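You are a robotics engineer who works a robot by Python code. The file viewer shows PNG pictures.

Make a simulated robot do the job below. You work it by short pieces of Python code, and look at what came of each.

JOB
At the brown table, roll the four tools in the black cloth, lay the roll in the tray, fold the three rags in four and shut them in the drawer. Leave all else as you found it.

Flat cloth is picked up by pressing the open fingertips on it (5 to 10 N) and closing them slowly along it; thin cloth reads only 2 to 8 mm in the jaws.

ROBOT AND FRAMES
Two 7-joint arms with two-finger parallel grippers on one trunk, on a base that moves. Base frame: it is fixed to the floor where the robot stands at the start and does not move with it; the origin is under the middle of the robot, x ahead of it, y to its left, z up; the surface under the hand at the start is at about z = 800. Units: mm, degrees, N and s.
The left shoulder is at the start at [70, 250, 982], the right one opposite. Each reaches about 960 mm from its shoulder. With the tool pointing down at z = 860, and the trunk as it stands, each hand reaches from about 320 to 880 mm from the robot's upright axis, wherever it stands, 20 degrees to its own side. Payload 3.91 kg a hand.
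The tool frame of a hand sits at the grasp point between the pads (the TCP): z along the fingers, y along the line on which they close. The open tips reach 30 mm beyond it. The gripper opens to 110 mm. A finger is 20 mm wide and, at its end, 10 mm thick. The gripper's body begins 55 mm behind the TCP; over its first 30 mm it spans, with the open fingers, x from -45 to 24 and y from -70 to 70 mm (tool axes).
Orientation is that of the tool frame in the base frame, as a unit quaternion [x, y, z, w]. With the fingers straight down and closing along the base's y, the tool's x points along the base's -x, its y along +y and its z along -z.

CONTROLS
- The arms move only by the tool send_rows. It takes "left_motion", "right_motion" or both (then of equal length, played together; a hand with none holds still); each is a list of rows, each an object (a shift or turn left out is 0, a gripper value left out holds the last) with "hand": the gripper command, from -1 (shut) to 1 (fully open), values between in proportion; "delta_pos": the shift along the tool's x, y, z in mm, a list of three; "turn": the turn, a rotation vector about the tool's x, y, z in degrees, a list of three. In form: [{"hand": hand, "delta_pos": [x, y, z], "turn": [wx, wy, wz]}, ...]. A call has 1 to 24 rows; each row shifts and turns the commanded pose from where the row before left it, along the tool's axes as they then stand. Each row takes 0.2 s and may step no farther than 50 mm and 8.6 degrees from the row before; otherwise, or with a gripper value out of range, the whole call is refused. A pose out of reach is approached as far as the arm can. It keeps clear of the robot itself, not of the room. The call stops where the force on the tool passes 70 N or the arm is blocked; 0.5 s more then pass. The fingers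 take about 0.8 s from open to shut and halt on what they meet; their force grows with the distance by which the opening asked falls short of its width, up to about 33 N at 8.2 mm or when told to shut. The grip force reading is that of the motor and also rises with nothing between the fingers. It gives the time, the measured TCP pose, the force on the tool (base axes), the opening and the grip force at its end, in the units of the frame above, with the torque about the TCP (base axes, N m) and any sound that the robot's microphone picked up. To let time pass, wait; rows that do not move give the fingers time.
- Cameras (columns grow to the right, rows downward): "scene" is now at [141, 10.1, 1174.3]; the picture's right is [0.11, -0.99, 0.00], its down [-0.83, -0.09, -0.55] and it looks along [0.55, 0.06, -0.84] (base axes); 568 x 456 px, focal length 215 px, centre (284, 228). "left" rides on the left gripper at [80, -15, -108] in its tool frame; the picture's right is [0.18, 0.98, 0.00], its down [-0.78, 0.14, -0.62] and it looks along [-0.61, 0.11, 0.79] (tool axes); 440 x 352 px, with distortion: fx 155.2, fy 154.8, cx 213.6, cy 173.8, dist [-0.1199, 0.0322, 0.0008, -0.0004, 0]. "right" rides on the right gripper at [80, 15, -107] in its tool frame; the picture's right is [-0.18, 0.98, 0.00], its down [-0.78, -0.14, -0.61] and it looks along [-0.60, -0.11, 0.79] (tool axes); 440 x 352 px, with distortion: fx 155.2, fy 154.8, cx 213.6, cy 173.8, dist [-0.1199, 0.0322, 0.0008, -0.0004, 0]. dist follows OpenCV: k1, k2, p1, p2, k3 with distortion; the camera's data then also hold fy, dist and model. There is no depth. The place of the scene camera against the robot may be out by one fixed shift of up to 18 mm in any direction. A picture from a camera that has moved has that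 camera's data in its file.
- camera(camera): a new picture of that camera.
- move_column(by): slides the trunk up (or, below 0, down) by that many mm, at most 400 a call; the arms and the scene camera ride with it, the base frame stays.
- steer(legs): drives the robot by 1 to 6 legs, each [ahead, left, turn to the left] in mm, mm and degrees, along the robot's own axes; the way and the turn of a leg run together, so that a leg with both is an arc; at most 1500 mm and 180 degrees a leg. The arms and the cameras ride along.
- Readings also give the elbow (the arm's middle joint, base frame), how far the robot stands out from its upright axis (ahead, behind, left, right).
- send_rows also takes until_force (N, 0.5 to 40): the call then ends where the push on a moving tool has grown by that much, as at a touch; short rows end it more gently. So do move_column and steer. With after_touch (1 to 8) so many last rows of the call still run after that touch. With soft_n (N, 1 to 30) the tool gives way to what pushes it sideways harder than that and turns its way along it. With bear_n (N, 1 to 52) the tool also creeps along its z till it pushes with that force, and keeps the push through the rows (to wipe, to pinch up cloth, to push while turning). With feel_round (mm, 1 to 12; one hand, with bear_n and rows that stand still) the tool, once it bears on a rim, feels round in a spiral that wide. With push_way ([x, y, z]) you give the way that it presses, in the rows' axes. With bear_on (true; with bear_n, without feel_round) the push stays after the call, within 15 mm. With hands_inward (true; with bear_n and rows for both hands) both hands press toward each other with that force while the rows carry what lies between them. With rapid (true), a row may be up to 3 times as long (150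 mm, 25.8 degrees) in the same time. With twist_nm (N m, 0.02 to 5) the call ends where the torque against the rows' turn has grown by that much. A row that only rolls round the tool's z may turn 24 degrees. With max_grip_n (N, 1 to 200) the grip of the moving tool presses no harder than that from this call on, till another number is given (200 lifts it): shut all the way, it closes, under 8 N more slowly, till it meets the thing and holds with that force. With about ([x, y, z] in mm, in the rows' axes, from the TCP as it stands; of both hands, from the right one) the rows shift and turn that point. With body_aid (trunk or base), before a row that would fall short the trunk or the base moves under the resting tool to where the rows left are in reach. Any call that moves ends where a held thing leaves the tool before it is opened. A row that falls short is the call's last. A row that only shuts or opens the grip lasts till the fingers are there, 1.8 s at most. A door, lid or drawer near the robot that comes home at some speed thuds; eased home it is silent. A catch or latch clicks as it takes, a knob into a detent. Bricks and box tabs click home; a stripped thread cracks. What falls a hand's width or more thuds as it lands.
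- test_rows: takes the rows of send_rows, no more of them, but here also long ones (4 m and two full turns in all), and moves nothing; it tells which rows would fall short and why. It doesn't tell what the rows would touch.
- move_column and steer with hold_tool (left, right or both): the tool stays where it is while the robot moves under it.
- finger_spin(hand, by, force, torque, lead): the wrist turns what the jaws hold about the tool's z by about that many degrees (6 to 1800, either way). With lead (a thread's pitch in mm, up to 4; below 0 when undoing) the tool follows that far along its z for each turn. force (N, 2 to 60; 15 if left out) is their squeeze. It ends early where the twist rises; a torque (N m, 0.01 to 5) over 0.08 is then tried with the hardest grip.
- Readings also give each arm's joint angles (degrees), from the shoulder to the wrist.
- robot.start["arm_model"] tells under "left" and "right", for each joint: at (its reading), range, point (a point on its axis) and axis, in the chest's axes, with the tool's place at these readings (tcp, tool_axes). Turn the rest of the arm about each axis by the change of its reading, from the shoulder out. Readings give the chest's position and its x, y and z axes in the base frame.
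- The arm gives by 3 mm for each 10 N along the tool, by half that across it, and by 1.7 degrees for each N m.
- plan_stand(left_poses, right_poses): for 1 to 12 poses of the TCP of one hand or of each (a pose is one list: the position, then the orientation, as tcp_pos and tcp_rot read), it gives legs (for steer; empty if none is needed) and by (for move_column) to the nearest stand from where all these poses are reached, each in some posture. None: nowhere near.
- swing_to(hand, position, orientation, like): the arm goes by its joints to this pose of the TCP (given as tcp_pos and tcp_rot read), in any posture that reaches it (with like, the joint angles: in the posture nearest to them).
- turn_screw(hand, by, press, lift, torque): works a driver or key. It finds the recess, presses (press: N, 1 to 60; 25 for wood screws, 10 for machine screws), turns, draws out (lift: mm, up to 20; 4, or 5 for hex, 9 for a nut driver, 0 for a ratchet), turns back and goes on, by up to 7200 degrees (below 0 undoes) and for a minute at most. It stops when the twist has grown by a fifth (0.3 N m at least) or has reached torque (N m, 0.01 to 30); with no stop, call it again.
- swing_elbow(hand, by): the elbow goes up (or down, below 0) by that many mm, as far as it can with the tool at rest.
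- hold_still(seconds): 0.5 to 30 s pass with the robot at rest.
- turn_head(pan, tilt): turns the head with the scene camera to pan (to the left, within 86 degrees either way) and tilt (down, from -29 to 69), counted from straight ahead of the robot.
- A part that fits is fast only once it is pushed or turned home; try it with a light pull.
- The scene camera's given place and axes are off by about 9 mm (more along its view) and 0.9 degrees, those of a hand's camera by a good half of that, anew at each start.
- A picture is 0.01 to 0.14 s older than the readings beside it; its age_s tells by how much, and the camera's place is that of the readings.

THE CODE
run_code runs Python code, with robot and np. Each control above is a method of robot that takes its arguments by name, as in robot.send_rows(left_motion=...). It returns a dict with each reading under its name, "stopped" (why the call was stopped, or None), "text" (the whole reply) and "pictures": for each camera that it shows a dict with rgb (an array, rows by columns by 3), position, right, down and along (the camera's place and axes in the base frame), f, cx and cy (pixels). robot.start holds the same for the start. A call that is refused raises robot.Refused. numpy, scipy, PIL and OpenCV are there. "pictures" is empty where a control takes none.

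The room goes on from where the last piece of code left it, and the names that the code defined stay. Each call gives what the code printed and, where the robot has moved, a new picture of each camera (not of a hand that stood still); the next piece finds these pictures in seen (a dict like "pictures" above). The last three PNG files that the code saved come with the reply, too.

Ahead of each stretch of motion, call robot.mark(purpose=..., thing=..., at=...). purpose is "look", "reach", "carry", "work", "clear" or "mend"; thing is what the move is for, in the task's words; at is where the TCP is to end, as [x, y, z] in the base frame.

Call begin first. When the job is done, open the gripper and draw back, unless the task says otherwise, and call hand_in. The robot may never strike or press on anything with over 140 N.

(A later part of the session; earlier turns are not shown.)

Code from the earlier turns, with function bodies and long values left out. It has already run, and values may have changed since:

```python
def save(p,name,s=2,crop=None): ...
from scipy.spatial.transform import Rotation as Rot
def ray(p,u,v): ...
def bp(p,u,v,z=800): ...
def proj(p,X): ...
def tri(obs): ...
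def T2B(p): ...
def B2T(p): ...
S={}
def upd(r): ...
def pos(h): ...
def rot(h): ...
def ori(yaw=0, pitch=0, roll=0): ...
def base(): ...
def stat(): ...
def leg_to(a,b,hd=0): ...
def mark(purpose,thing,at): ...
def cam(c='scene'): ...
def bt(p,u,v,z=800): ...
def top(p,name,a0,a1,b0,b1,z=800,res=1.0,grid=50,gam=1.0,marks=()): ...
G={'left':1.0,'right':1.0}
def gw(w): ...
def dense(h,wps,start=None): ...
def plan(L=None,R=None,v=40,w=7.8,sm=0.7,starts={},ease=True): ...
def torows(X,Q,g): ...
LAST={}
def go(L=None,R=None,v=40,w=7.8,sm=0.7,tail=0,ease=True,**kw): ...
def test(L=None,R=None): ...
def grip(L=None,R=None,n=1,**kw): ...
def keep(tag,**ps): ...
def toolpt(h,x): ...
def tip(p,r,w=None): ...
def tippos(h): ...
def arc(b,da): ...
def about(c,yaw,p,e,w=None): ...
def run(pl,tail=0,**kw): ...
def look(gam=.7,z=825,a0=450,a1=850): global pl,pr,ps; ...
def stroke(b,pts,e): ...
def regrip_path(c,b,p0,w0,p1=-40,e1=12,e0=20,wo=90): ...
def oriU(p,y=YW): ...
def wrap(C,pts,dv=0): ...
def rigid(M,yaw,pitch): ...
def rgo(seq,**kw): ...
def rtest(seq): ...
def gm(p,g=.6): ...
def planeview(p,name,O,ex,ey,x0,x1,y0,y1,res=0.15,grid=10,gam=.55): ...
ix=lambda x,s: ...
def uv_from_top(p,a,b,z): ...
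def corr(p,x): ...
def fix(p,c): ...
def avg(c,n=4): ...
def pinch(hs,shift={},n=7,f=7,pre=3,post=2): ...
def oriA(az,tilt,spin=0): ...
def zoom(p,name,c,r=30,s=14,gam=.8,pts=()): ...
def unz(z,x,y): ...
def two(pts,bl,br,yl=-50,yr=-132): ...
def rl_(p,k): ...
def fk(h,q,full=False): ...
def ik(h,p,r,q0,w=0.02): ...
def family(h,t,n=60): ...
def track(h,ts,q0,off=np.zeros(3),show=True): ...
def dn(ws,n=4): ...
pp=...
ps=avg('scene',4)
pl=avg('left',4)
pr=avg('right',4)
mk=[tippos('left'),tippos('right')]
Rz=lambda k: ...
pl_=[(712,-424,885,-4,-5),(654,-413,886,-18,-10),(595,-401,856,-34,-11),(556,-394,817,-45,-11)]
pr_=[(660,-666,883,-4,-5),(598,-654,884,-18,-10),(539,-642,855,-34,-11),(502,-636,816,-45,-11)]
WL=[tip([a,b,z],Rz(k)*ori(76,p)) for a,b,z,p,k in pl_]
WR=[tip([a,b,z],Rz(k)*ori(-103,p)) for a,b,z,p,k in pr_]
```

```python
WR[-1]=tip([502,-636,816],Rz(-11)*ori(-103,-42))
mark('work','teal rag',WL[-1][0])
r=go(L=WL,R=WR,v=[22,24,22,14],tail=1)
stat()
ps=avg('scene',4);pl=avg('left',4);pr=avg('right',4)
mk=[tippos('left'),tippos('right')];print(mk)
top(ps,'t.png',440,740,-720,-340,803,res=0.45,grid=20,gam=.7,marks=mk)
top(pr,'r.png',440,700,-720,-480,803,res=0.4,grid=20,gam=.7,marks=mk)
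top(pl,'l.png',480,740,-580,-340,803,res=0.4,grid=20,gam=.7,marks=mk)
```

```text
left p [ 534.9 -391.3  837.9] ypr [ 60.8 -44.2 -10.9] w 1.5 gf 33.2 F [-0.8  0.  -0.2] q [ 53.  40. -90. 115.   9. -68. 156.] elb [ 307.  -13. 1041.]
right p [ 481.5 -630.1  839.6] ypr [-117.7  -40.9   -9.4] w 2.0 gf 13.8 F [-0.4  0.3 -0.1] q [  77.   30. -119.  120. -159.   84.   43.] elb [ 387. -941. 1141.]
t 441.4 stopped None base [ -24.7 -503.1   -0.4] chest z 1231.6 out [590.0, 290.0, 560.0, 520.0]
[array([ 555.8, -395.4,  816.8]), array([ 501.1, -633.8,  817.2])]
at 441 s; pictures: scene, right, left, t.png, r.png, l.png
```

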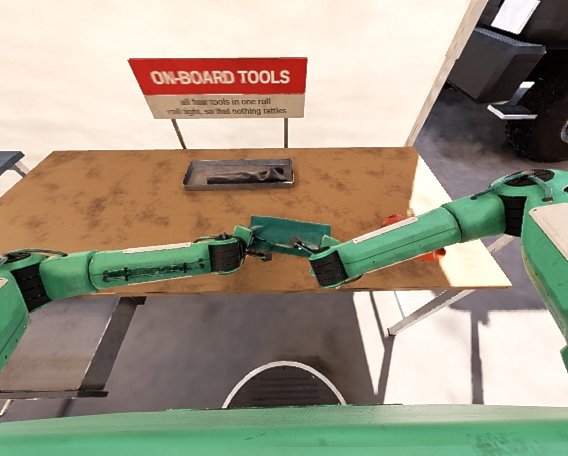

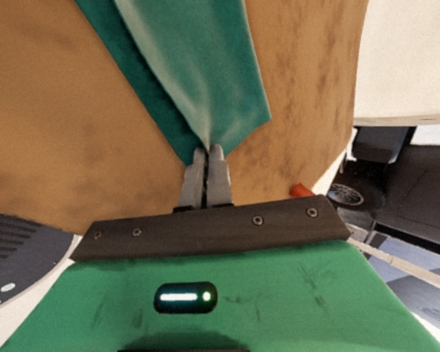

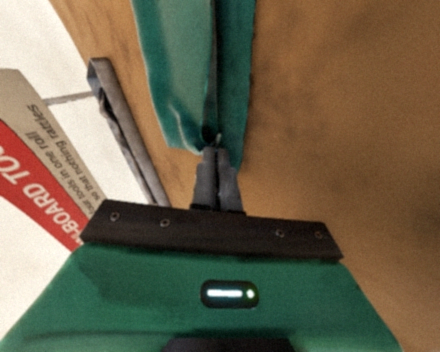

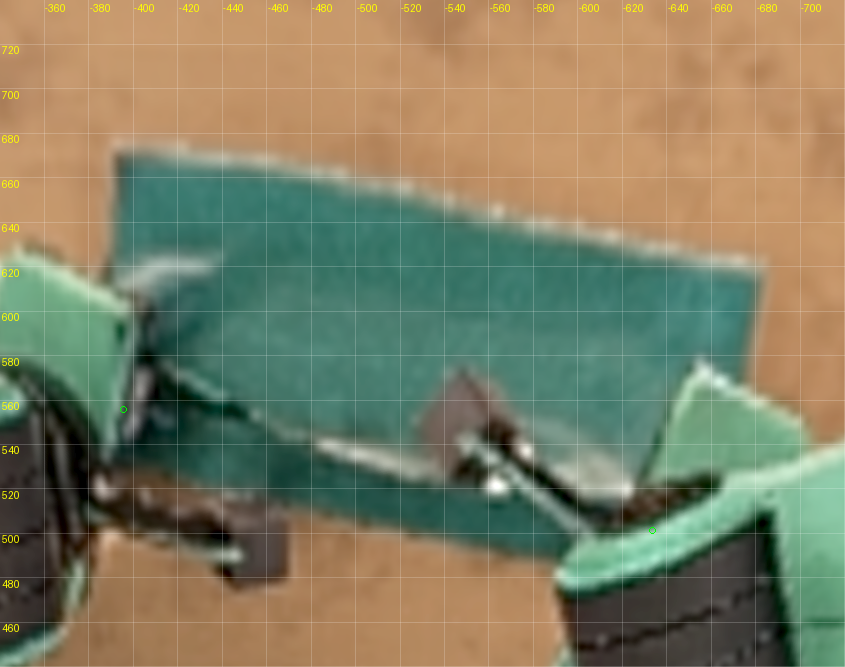

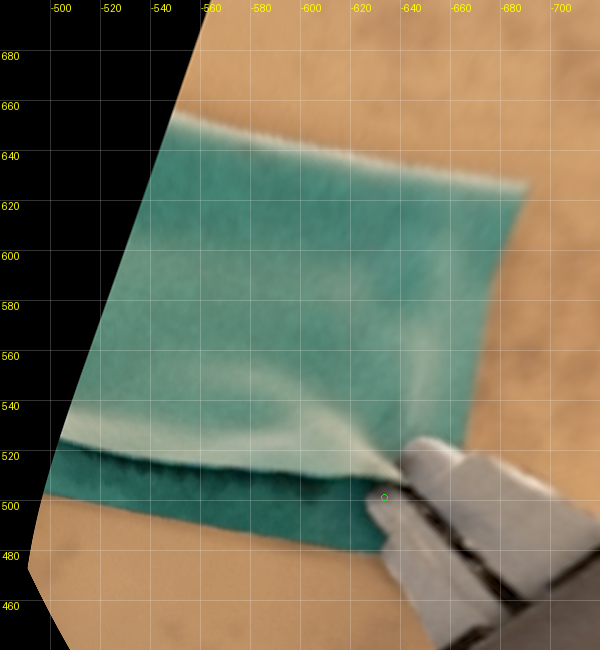

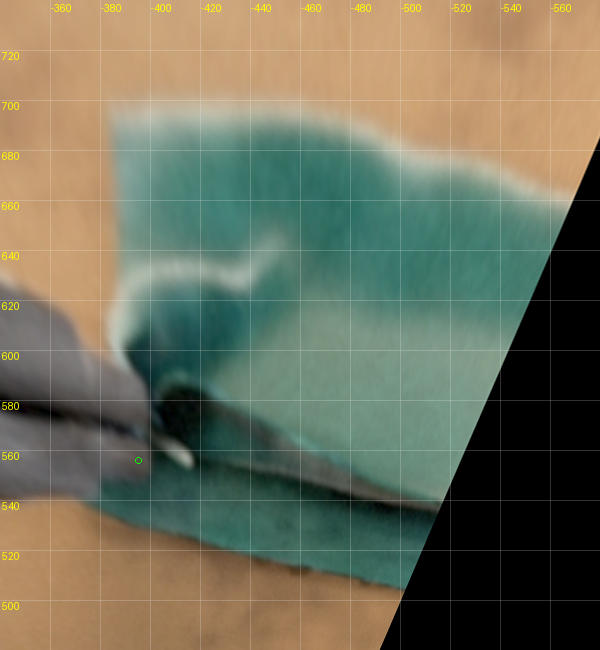

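```python
u_=np.array([.98,-.19,0]);v_=np.array([.19,.98,0])
RL=Rz(-11)*ori(76,-45);RR=Rz(-11)*ori(-103,-42)
a=np.array([556,-394,817.])-11*u_+2*v_;b=np.array([502,-636,816.])-6*u_-1*v_
r=go(L=[tip(a,RL)],R=[tip(b,RR)],v=8)
mark('clear','teal rag',[470,-330,920])
WL=[tip(a+[0,0,1],RL,19),tip(a-22*u_+6*v_+[0,0,8],RL,24),tip(a-55*u_+25*v_+[0,0,50],Rz(-11)*ori(62,-30),34),([500,-370,925],ori(25,-10),44)]
WR=[tip(b+[0,0,1],RR,19),tip(b-24*u_-3*v_+[0,0,12],RR,24),tip(b-55*u_-30*v_+[0,0,55],Rz(-8)*ori(-95,-28),30),([450,-790,940],ori(-85,-8),36)]
r=go(L=WL,R=WR,v=[0.5,11,24,30])
stat()
ps=avg('scene',4);pl=avg('left',4);pr=avg('right',4)
top(ps,'t.png',440,740,-720,-340,803,res=0.4,grid=20,gam=.7)
top(pl,'l.png',440,740,-720,-340,803,res=0.4,grid=20,gam=.7)
```

```text
left p [ 499.8 -370.   925.2] ypr [25.1 -9.7 -0.3] w 42.5 gf 0.1 F [-0.6 -0.  -0.3] q [ 73.  40. -88. 115.  64. -84. 102.] elb [ 356.  -14. 1138.]
right p [ 450.  -790.9  939.6] ypr [-85.3  -7.9   0.1] w 36.7 gf 0.2 F [-0.7  0.4 -0.1] q [ 103.   60. -123.  125. -106.   65.  -27.] elb [  255. -1092.  1270.]
t 446.7 stopped None base [ -24.7 -503.1   -0.4] chest z 1232.4 out [560.0, 290.0, 560.0, 670.0]
at 447 s; pictures: scene, right, left, t.png, l.png
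```

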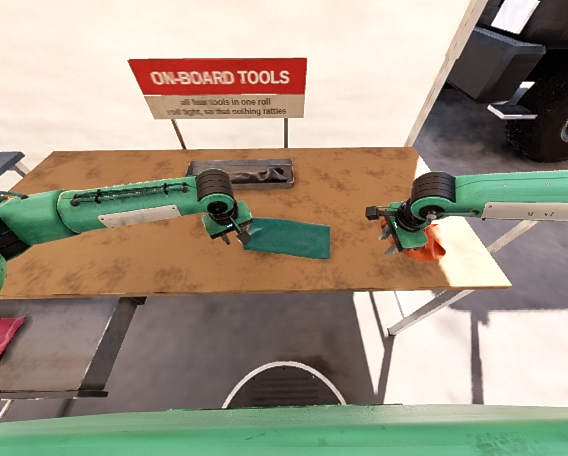

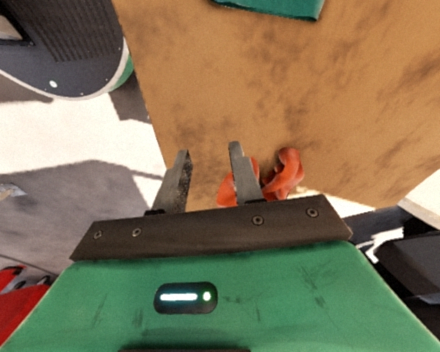

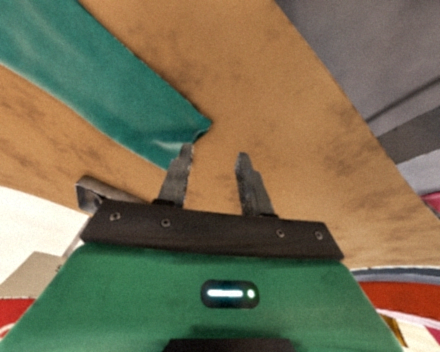

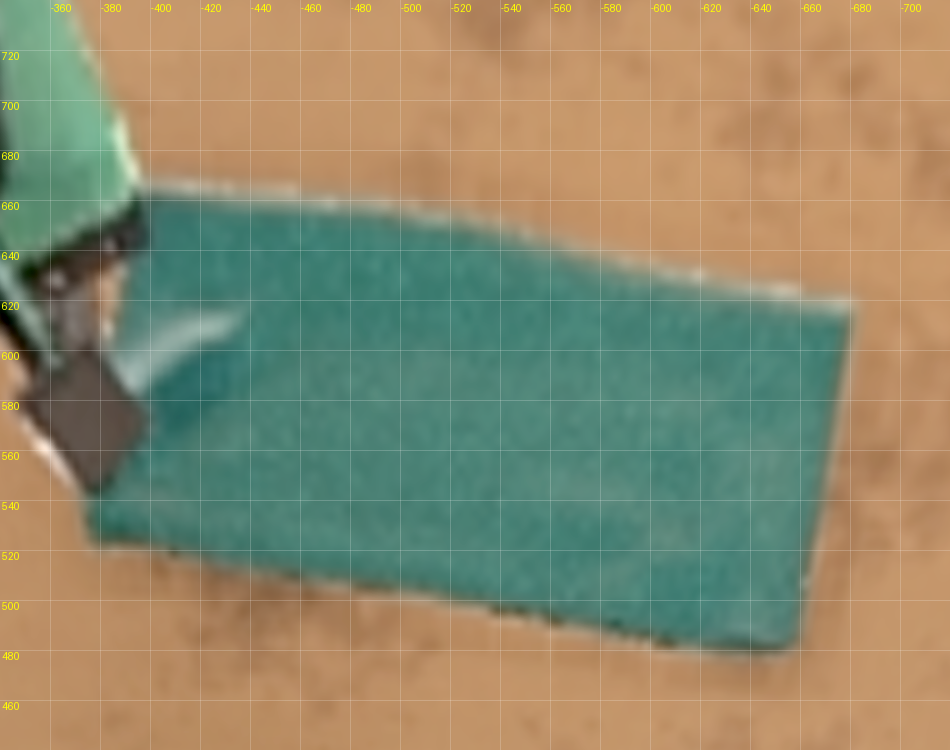

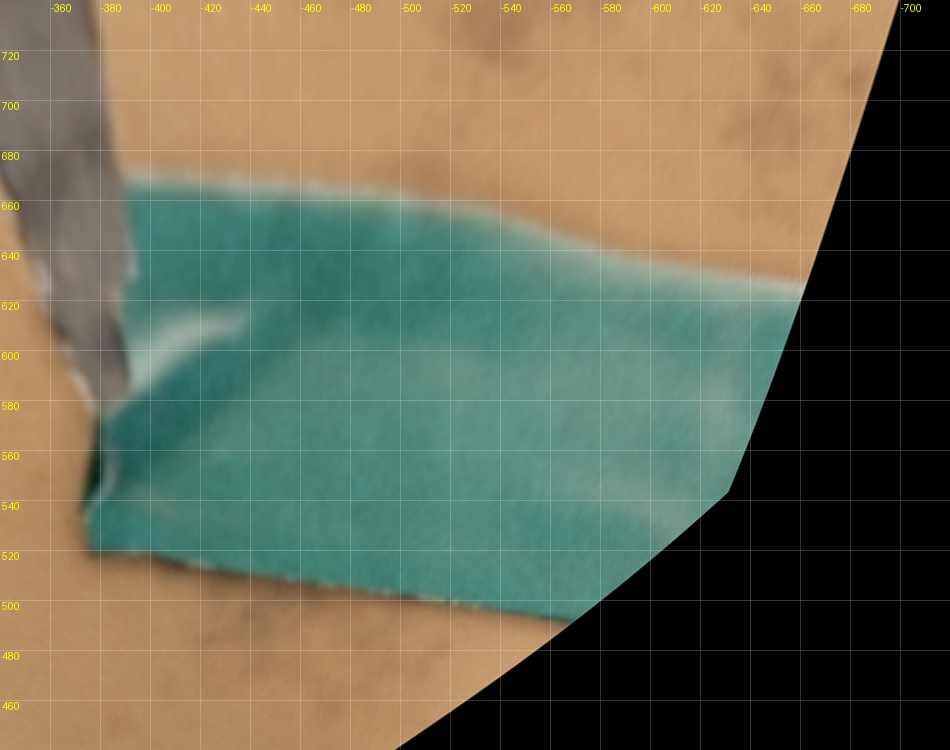

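```python
mark('reach','teal rag',[571,-524,833])
r=go(L=[([555,-490,895],ori(0,-2),50),([570,-522,862],ori(-8.5,0),50),([571,-524,838],ori(-9,0),50)],v=[32,22,12])
pl=avg('left',3)
mark('work','teal rag',[571,-524,832])
r=pinch(['left'],n=9,f=8)
stat()
pl2=avg('left',4)
top(pl,'l0.png',440,720,-730,-330,803,res=0.5,grid=20,gam=.7,marks=[pos('left')])
top(pl2,'l.png',440,720,-730,-330,803,res=0.5,grid=20,gam=.7,marks=[pos('left')])
```

```text
left p [ 571.3 -524.7  832.4] ypr [-9.1  0.   0.2] w 5.4 gf 4.1 F [-0.9  0.5  8.6] q [ 70.  12. -93.  78.  72. -80.  60.] elb [ 420. -192. 1098.]
right p [ 449.6 -791.2  939.8] ypr [-85.3  -8.    0.2] w 36.7 gf 0.1 F [-0.6  0.1 -0.4] q [ 103.   60. -123.  125. -106.   65.  -27.] elb [  255. -1091.  1270.]
t 457.1 stopped None base [ -24.7 -503.1   -0.4] chest z 1232.5 out [640.0, 290.0, 380.0, 670.0]
at 457 s; pictures: scene, left, l0.png, l.png
```

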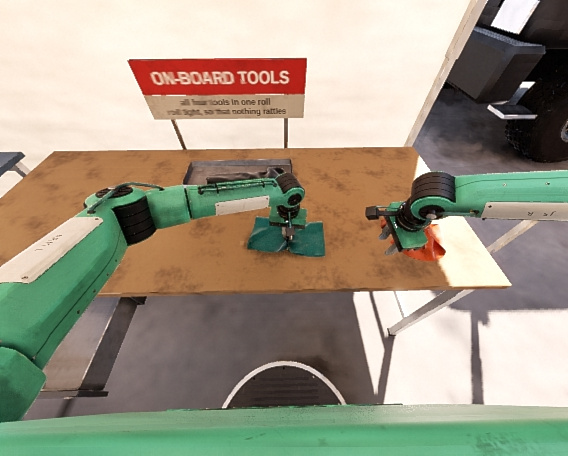

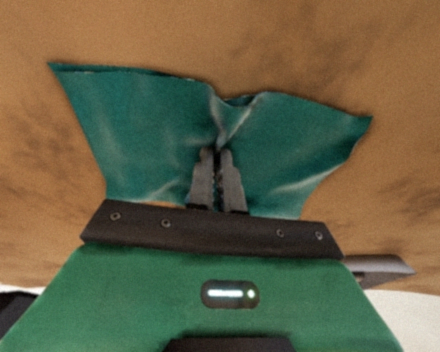

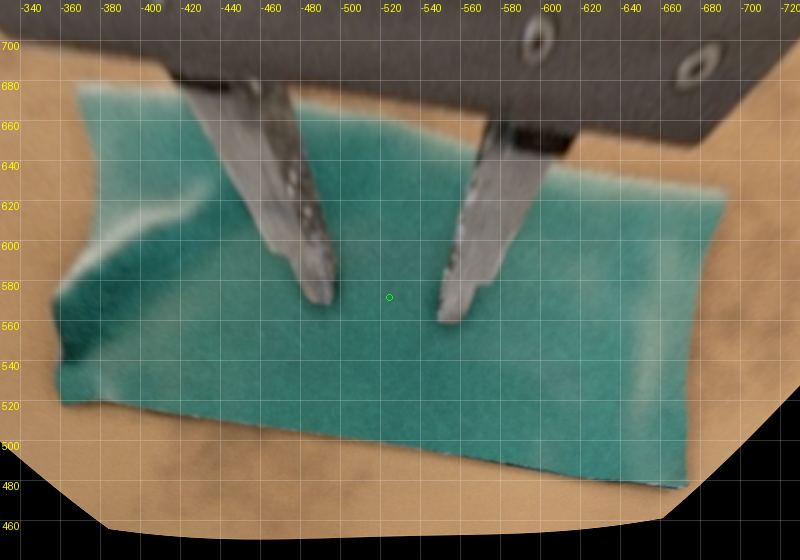

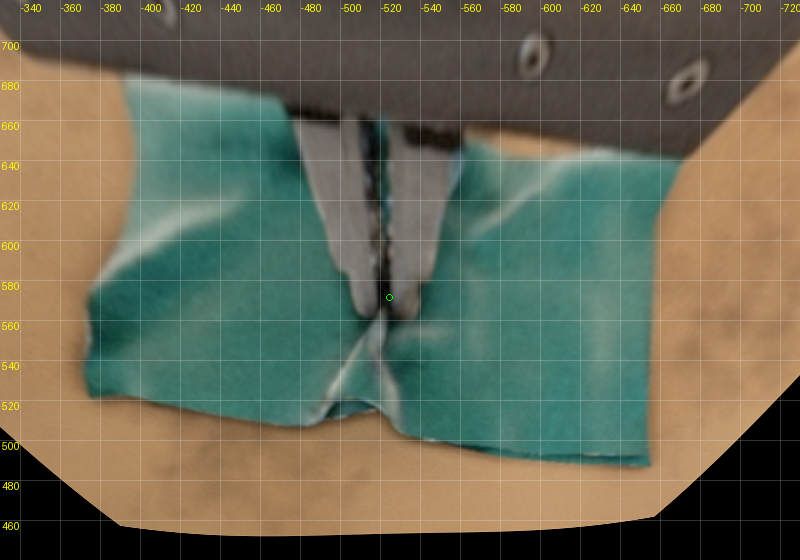

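```python
print(LAST['r']['text'][:900])
r=upd(robot.send_rows(left_motion=[{'hand':-1.0}],max_grip_n=40))
stat()
```

```text
time: 457.1
left_tcp_pos: [334.4, -699.9, 832.4]
left_tcp_rot: [0.267, 0.964, 0.002, 0.0]
left_ft_force: [-0.7, 0.8, 8.6]
left_mean force: [-1.02, 0.57, 7.56]
left_ft_torque: [-0.03, -0.06, -0.01]
left_grip_width: 5.4
left_gripper_force: 4.1
left_joint angles: [70.1, 12.0, -92.8, 78.5, 71.8, -79.6, 60.0]
left_elbow: [318.1, -334.9, 1098.0]
right_tcp_pos: [122.0, -901.8, 939.8]
right_tcp_rot: [0.803, 0.592, 0.038, 0.059]
right_ft_force: [-0.5, 0.3, -0.4]
right_mean force: [-0.84, 0.28, -0.35]
right_ft_torque: [-0.05, -0.09, 0.01]
right_grip_width: 36.7
right_gripper_force: 0.1
right_joint angles: [102.8, 59.7, -123.3, 125.2, -105.8, 64.8, -26.9]
right_elbow: [-170.1, -1108.0, 1270.0]
left joints allow a turn about the tool's z of: [230.0, -150.0]
trunk travel left (down, up): [-667.0, 273.0]
robot x, y, heading: [-210.6, -457.6, -22.3]
stands out: [640.0, 290.0, 380.0, 670.0]
chest positi
left p [ 571.4 -524.8  832.4] ypr [-9.1  0.   0.2] w 5.4 gf 4.4 F [-1.3  0.6  9.1] q [ 70.  12. -93.  78.  72. -80.  60.] elb [ 420. -192. 1098.]
right p [ 449.6 -791.3  939.8] ypr [-85.3  -8.    0.2] w 36.7 gf 0.0 F [-0.9  0.1 -0.4] q [ 103.   60. -123.  125. -106.   65.  -27.] elb [  255. -1091.  1270.]
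t 457.4 stopped None base [ -24.7 -503.1   -0.4] chest z 1232.5 out [640.0, 290.0, 380.0, 670.0]
at 457 s; pictures: scene
```

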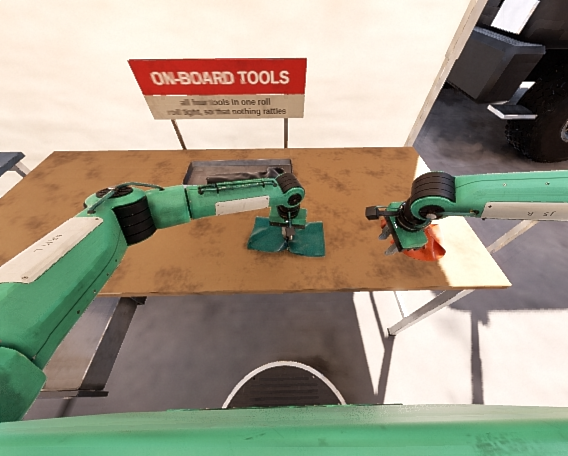

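```python
mark('work','teal rag',[555,-500,1005])
r=go(L=[([571,-524.5,848],ori(-9,0))],v=8)
stat()
pl2=avg('left',4)
zoom(pl2,'l.png',(215,130),r=60,s=6,gam=.7)
```

```text
left p [ 570.4 -523.5  844.7] ypr [-9.2 -0.2  0. ] w 2.6 gf 32.9 F [-0.6  0.1 -0.4] q [ 71.  13. -92.  80.  72. -80.  61.] elb [ 421. -187. 1103.]
right p [ 449.9 -791.4  939.7] ypr [-85.3  -7.9   0.1] w 36.7 gf 0.1 F [-0.8  0.6 -0.3] q [ 103.   60. -123.  125. -106.   65.  -27.] elb [  254. -1092.  1270.]
t 458.6 stopped None base [ -24.7 -503.1   -0.4] chest z 1232.3 out [640.0, 290.0, 380.0, 670.0]
at 459 s; pictures: scene, left, l.png
```

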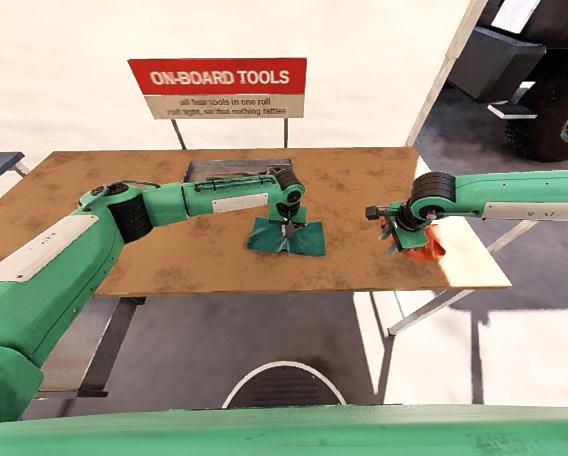

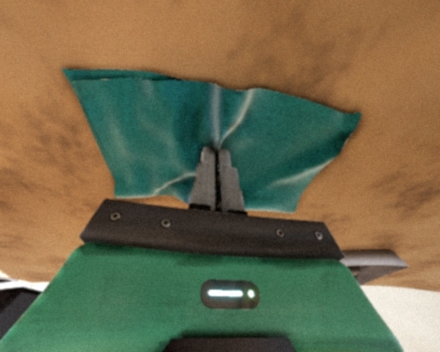

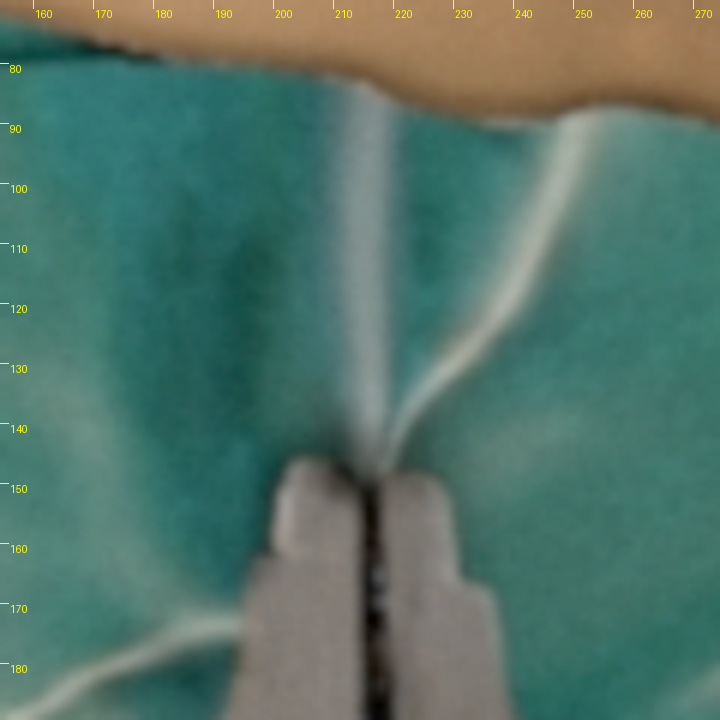

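```python
ps=avg('scene',8);pr=avg('right',6)
zoom(ps,'s.png',(287,238),r=45,s=10,gam=.7)
top(pl2,'l.png',440,720,-730,-330,803,res=0.4,grid=20,gam=.7,marks=[pos('left')])
```

```text
at 459 s; pictures: s.png, l.png
```

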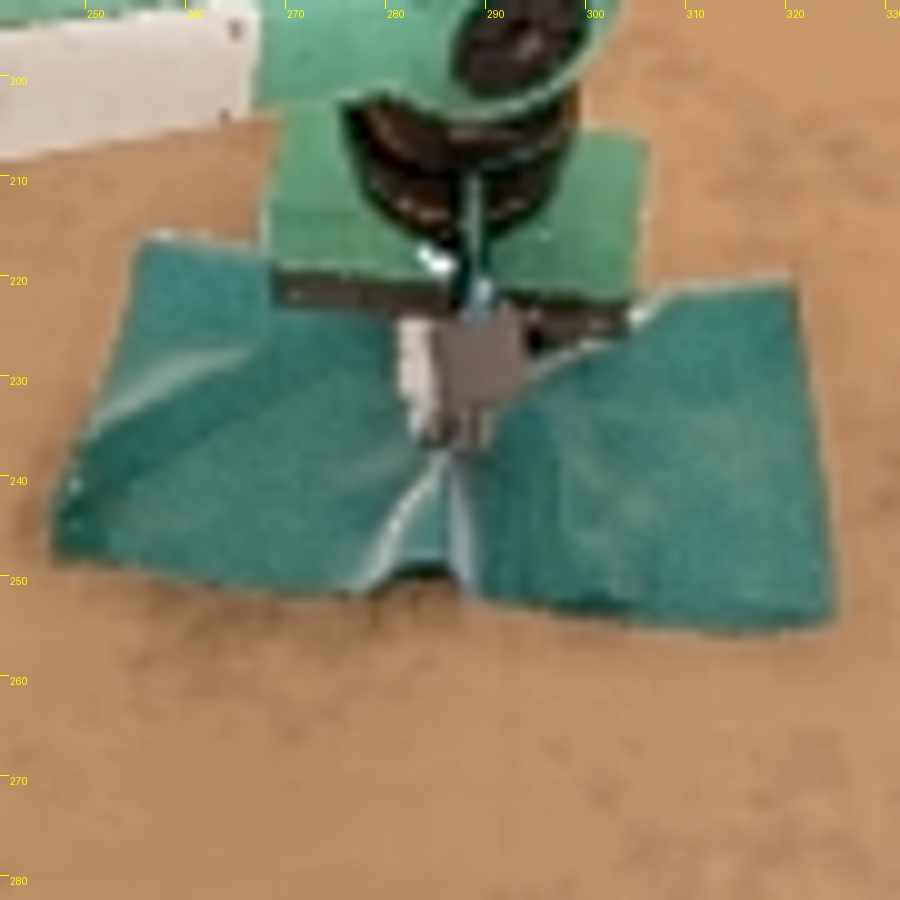

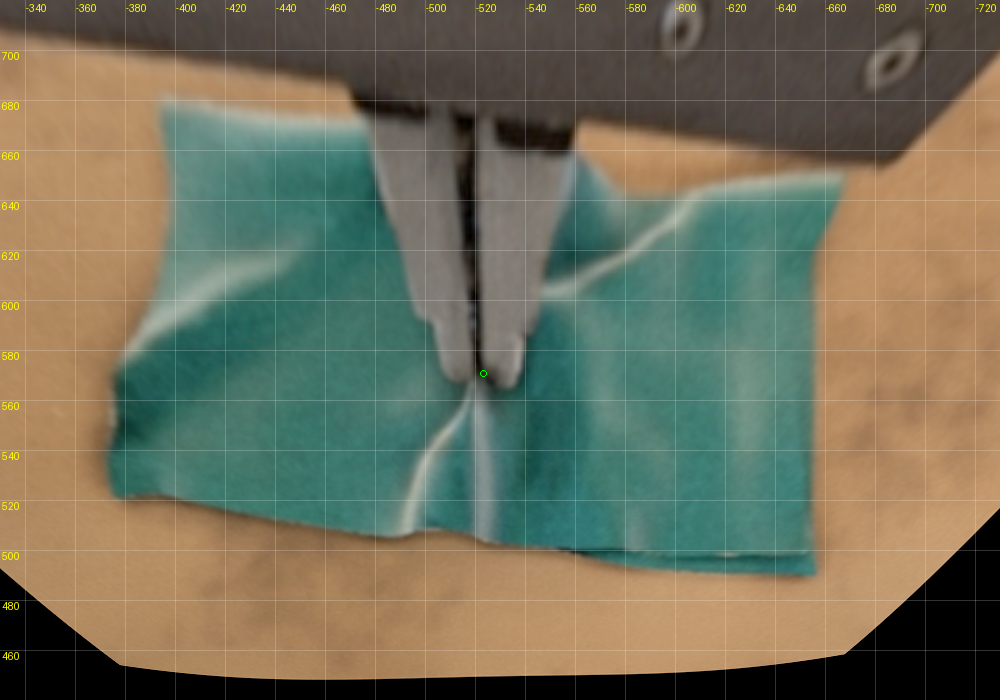

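```python
r=go(L=[([571,-524.5,882],ori(-9,0))],v=12)
stat()
ps=avg('scene',6);pl2=avg('left',4)
zoom(ps,'s.png',(287,238),r=45,s=10,gam=.7)
top(pl2,'l.png',440,720,-730,-330,803,res=0.5,grid=20,gam=.7,marks=[pos('left')])
```

```text
left p [ 570.9 -524.9  882.1] ypr [-9.2 -0.2  0. ] w 2.6 gf 33.5 F [-0.8  0.1 -0.3] q [ 73.  13. -90.  83.  74. -84.  62.] elb [ 426. -183. 1119.]
right p [ 449.9 -791.3  939.6] ypr [-85.3  -7.9   0.1] w 36.7 gf 0.1 F [-1.1  0.2 -0.8] q [ 103.   60. -123.  125. -106.   65.  -27.] elb [  254. -1092.  1270.]
t 459.9 stopped None base [ -24.7 -503.1   -0.4] chest z 1232.3 out [640.0, 290.0, 380.0, 670.0]
at 460 s; pictures: scene, left, s.png, l.png
```

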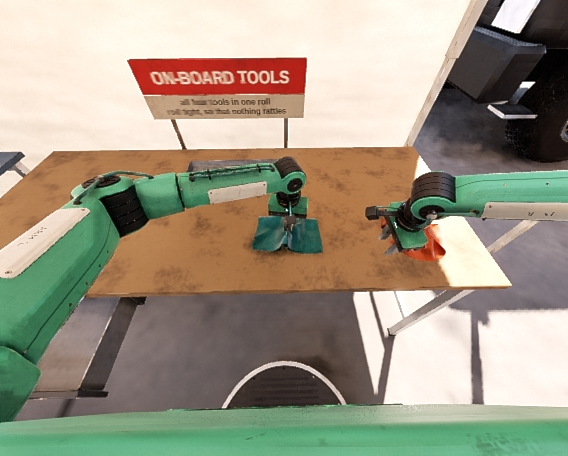

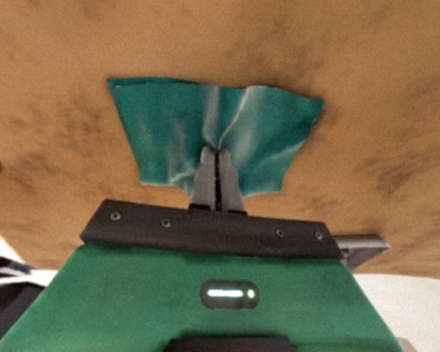

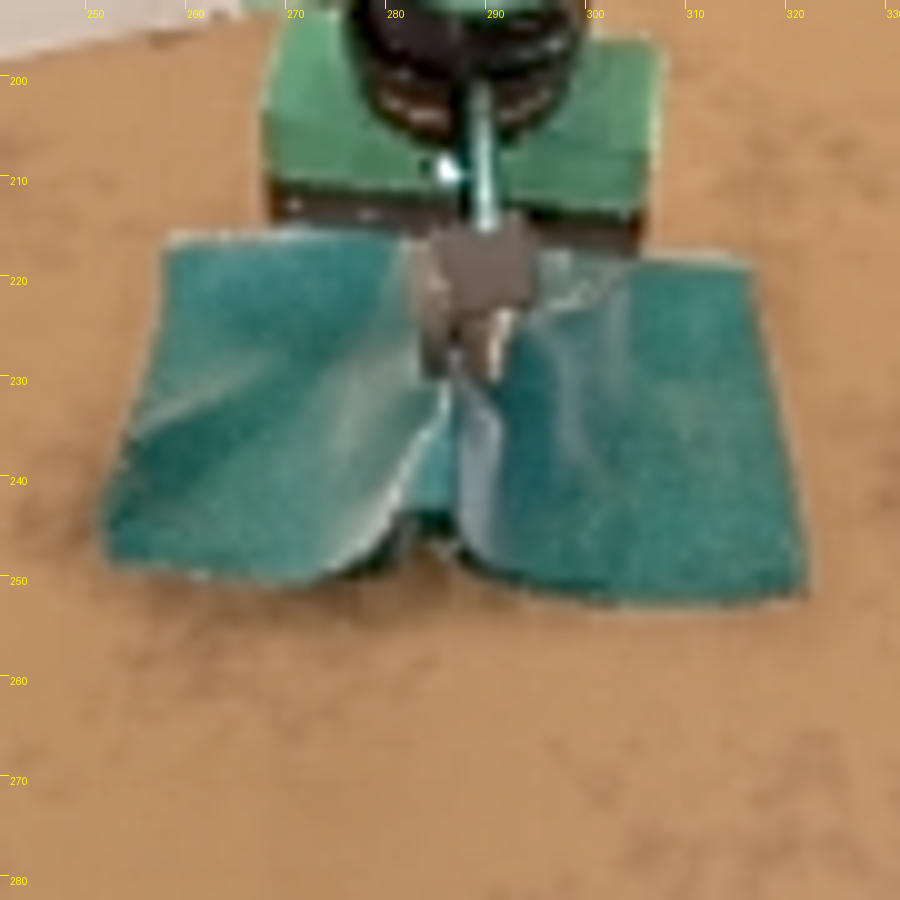

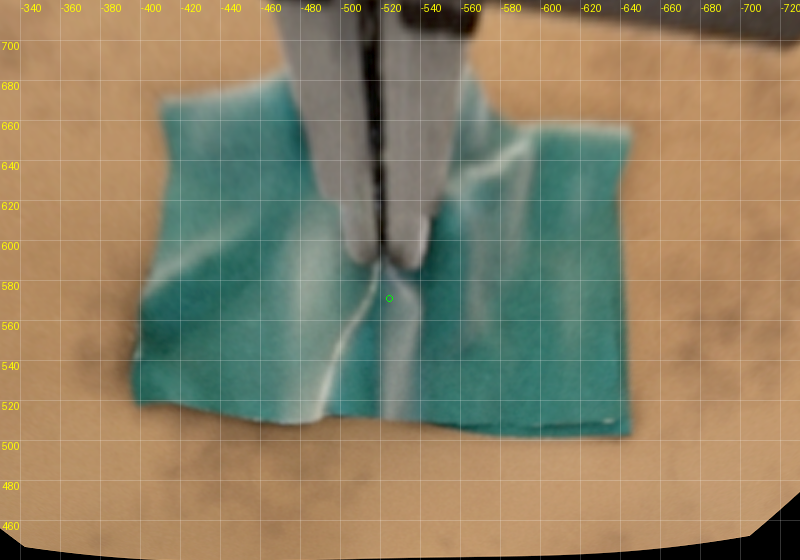

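```python
r=go(L=[([571,-524,940],ori(-7,0)),([555,-500,1005],ori(0,0))],v=[14,16],tail=2)
stat()
ps=avg('scene',6);pl=avg('left',4);pr=avg('right',4)
zoom(ps,'s.png',(285,220),r=45,s=10,gam=.7)
zoom(pl,'l.png',(215,105),r=70,s=6,gam=.7)
```

```text
left p [ 555.5 -499.8 1004.6] ypr [ 0.3  0.2 -0. ] w 2.6 gf 32.8 F [-0.7 -0.1 -0.4] q [ 82.  18. -84.  93.  82. -93.  74.] elb [ 431. -149. 1178.]
right p [ 449.9 -791.4  939.5] ypr [-85.3  -7.9   0.1] w 36.7 gf 0.1 F [-0.9  0.6 -0.5] q [ 103.   60. -123.  125. -106.   65.  -27.] elb [  254. -1092.  1270.]
t 462.9 stopped None base [ -24.7 -503.1   -0.4] chest z 1232.8 out [630.0, 290.0, 420.0, 670.0]
at 465 s; pictures: scene, left, s.png, l.png
```

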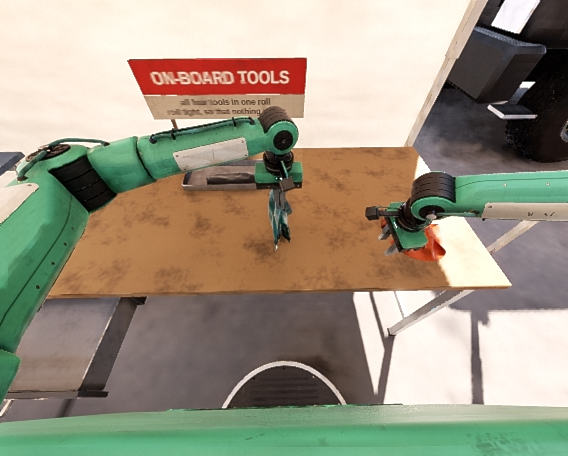

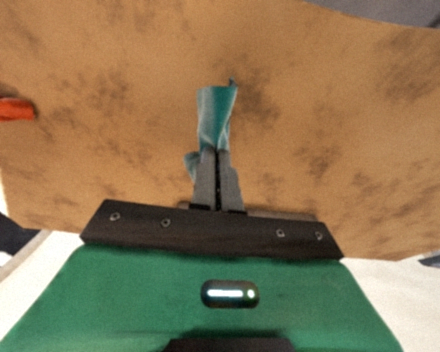

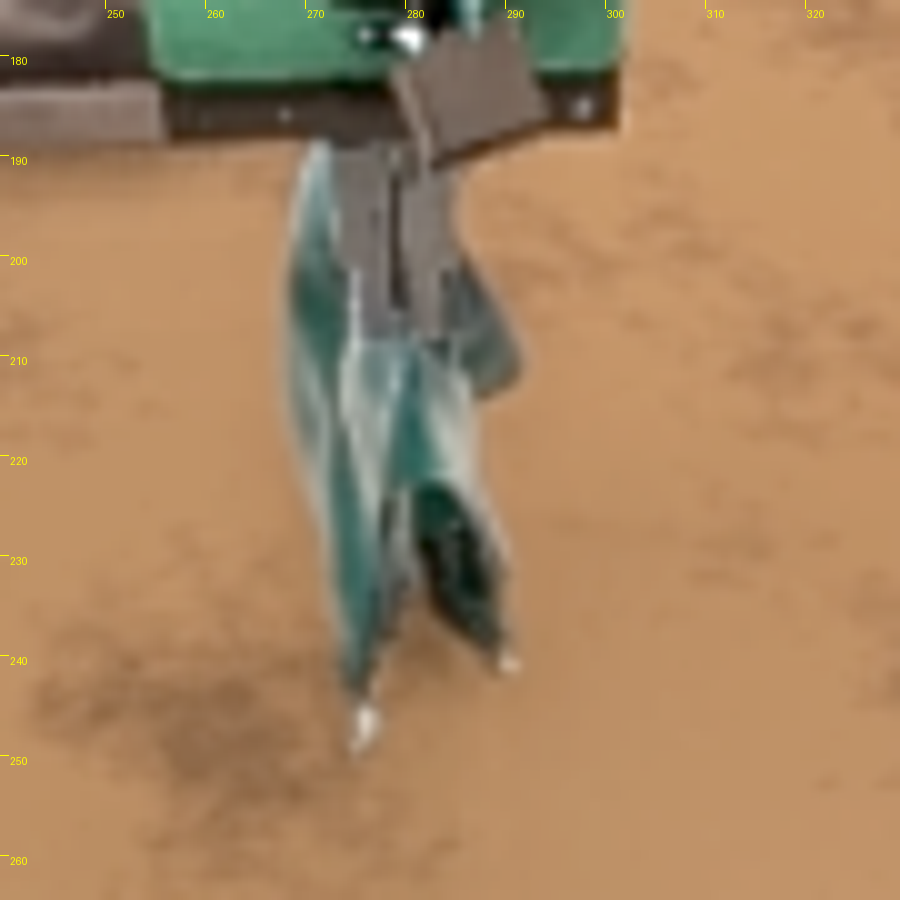

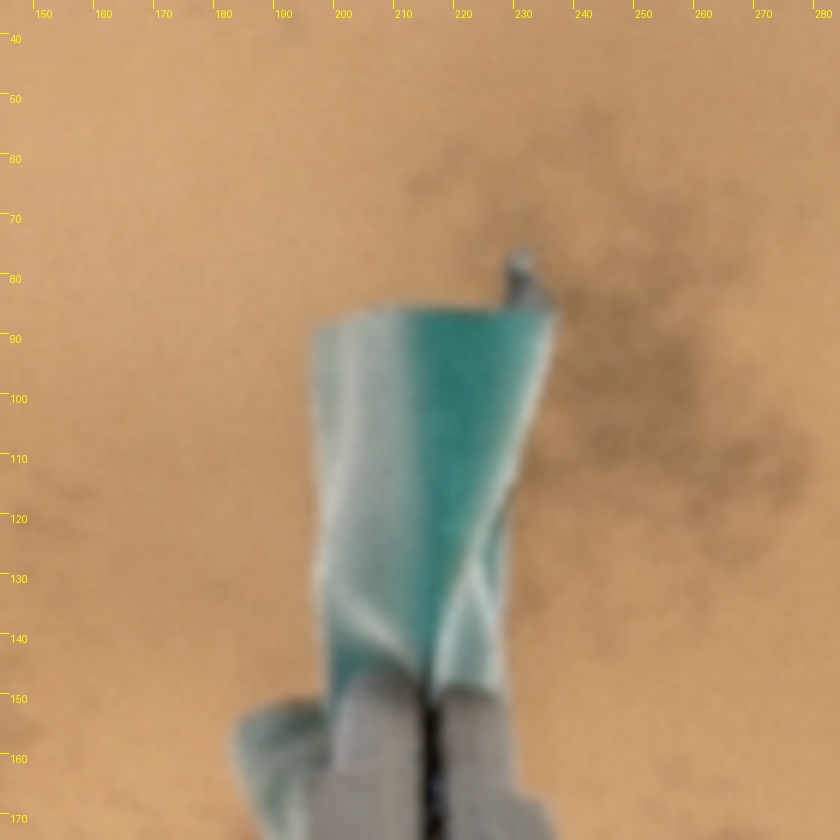

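```python
W=[([470,-250,1015],ori(0,0)),([340,20,1012],ori(0,0)),([278,130,975],ori(0,0)),([277,150,915],ori(0,0))]
test(L=W)
mark('carry','teal rag',[290,200,695])
r=go(L=W,v=[38,38,28,18],tail=2)
stat()
ps=avg('scene',6);pl=avg('left',4)
planeview(ps,'v.png',[0,pos('left')[1]-8,0],[1,0,0],[0,0,1],130,420,680,940,res=0.35,grid=20,gam=.7)
zoom(pl,'l.png',(215,105),r=70,s=6,gam=.7)
```

```text
every row is in reach
left p [277.5 150.8 913.8] ypr [ 0.3 -0.  -0.2] w 2.6 gf 33.0 F [-0.7 -0.1 -0.4] q [ 71. 109. -98. 109.  88. -64.   0.] elb [ -57.  132. 1269.]
right p [ 449.8 -789.5  940.3] ypr [-85.3  -8.    0.1] w 36.7 gf 0.0 F [-0.8  0.2 -0.3] q [ 102.   60. -123.  125. -106.   64.  -27.] elb [  257. -1091.  1271.]
t 472.0 stopped None base [ -24.7 -503.1   -0.4] chest z 1234.4 out [530.0, 290.0, 710.0, 670.0]
at 473 s; pictures: scene, left, v.png, l.png
```

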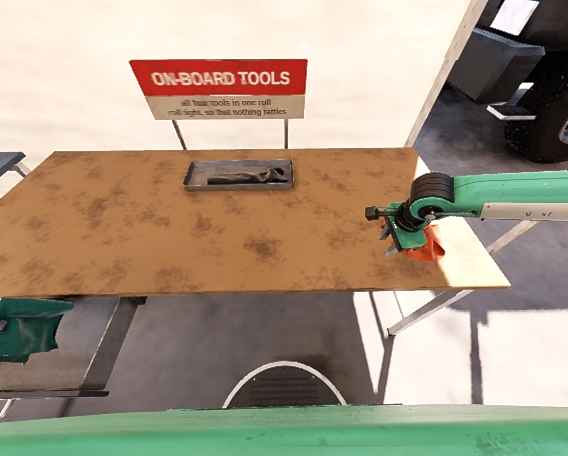

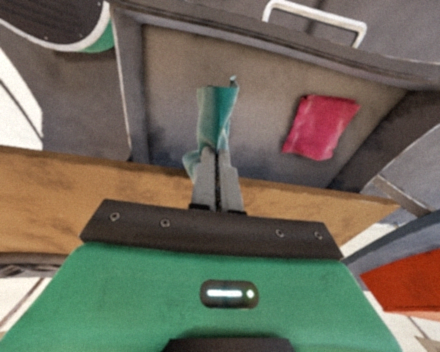

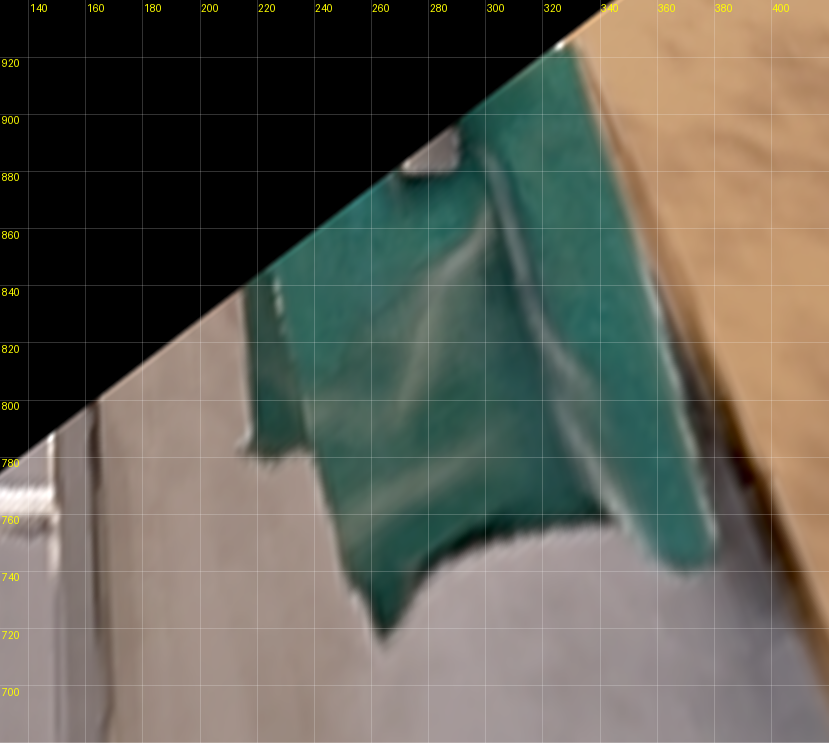

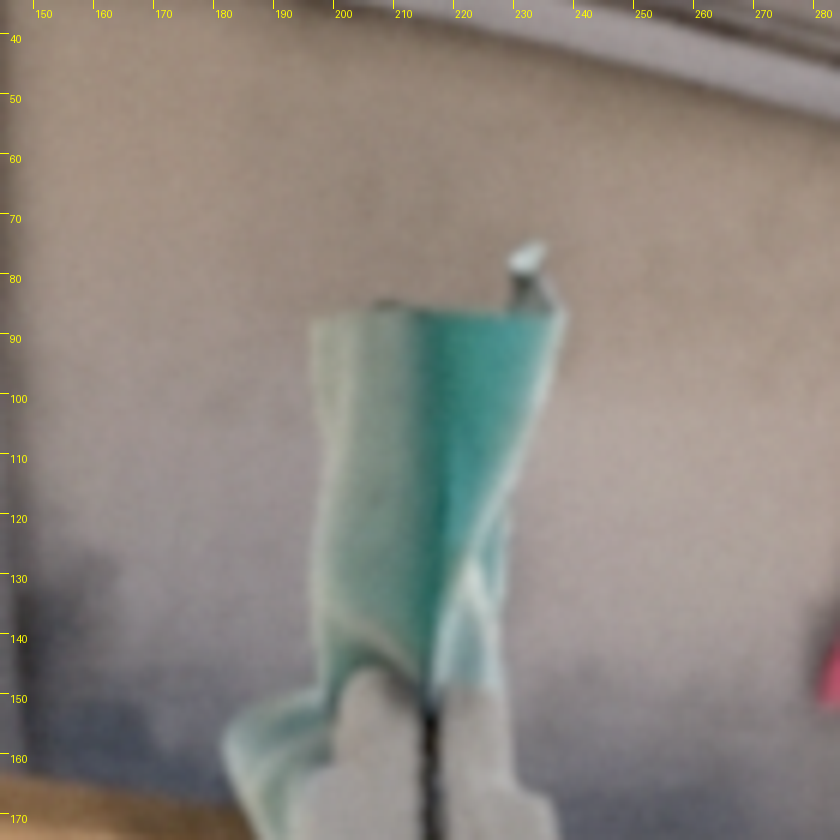

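```python
W=[tip([274,100,850],ori(0,0,0)),tip([274,48,828],ori(0,0,0)),tip([277,56,803],ori(0,0,-3)),tip([282,100,762],ori(0,0,-12)),tip([286,146,718],ori(0,0,-23)),tip([289,184,688],ori(0,0,-32)),tip([290,206,675],ori(0,0,-35))]
test(L=W)
r=go(L=W,v=[18,14,12,18,18,16,10],tail=1)
stat();print(tippos('left'))
ps=avg('scene',4);pl=avg('left',4)
top(ps,'t.png',150,420,-20,300,663,res=0.4,grid=20,gam=.7,marks=[tippos('left')])
top(pl,'l.png',150,420,-20,300,663,res=0.4,grid=20,gam=.7,marks=[tippos('left')])
```

```text
every row is in reach
left p [290.  222.8 701.6] ypr [ -0.3   0.2 -35.1] w 2.7 gf 33.3 F [-0.6 -0.7  4.8] q [  42.   72. -106.   42.  162.  -72.  -64.] elb [ 138.  122. 1125.]
right p [ 449.8 -789.7  940.3] ypr [-85.3  -8.    0.1] w 36.7 gf 0.0 F [-0.8  0.2 -0.8] q [ 103.   60. -123.  125. -106.   65.  -27.] elb [  255. -1091.  1270.]
t 478.9 stopped None base [ -24.7 -503.1   -0.4] chest z 1232.3 out [530.0, 290.0, 900.0, 670.0]
[290.  205.5 677.1]
at 479 s; pictures: scene, left, t.png, l.png
```

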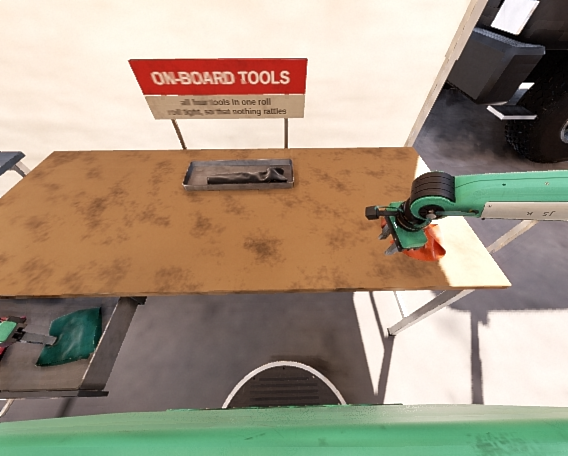

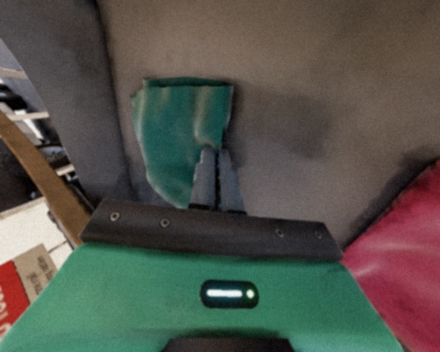

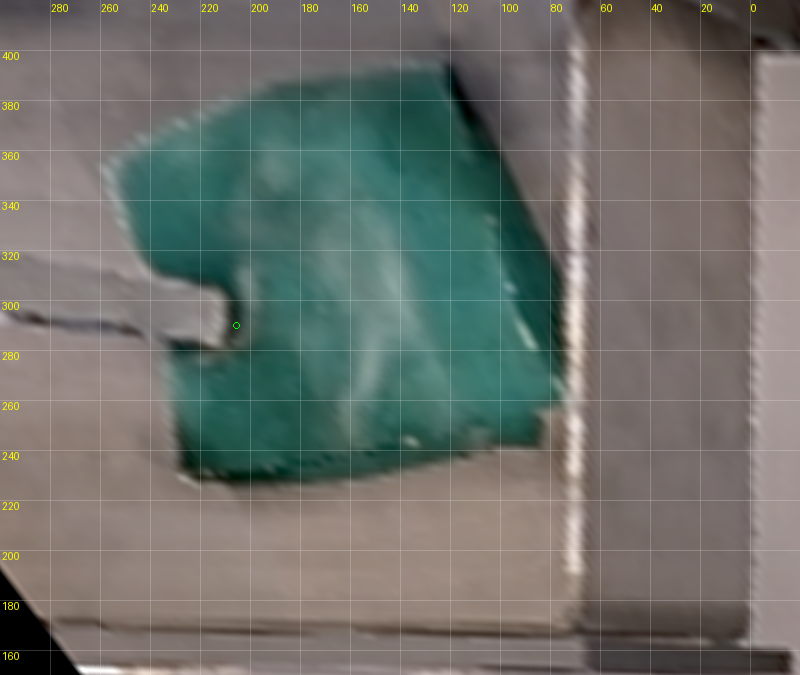

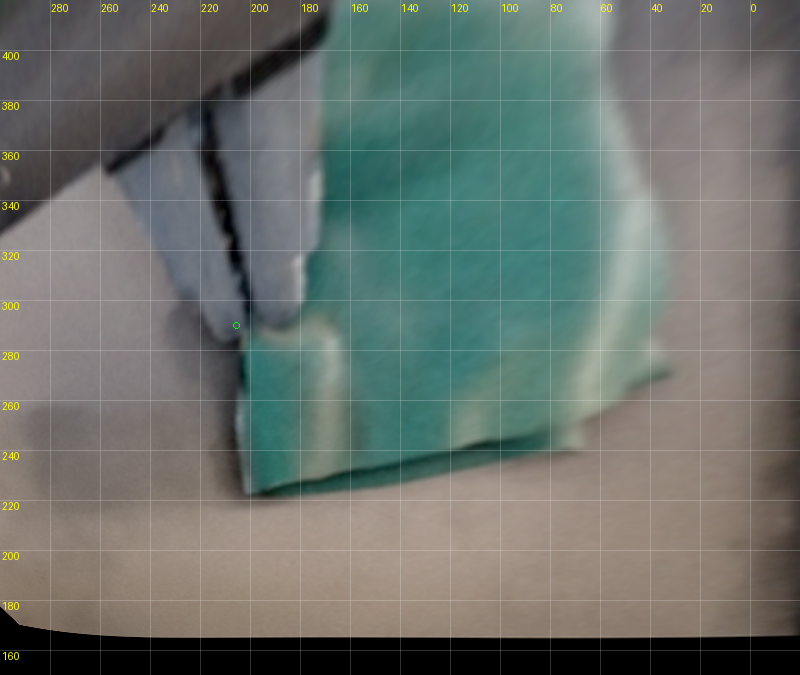

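```python
mark('clear','teal rag',[300,150,880])
W=[tip([290,208,681],ori(0,0,-35),15),tip([290,224,696],ori(0,0,-35),18),tip([288,232,760],ori(0,0,-20),24),([298,160,880],ori(-5,0,-3),32)]
r=go(L=W,v=[2,9,22,30])
stat()
ps=avg('scene',4);pl=avg('left',4)
top(ps,'t.png',150,440,-20,300,668,res=0.4,grid=20,gam=.7)
top(pl,'l.png',150,440,-20,540,668,res=0.5,grid=20,gam=.7)
```

```text
left p [298.5 159.4 878.4] ypr [-4.8  0.2 -2.7] w 31.5 gf 0.0 F [-0.5  0.2 -0.1] q [ 41. 104. -78. 102.  97. -53.  -8.] elb [   3.  140. 1294.]
right p [ 449.8 -789.5  940.3] ypr [-85.3  -8.    0.1] w 36.7 gf 0.0 F [-0.7  0.1 -0.3] q [ 103.   60. -123.  125. -106.   65.  -27.] elb [  255. -1091.  1270.]
t 482.1 stopped None base [ -24.7 -503.1   -0.4] chest z 1231.7 out [530.0, 290.0, 730.0, 670.0]
at 482 s; pictures: scene, left, t.png, l.png
```

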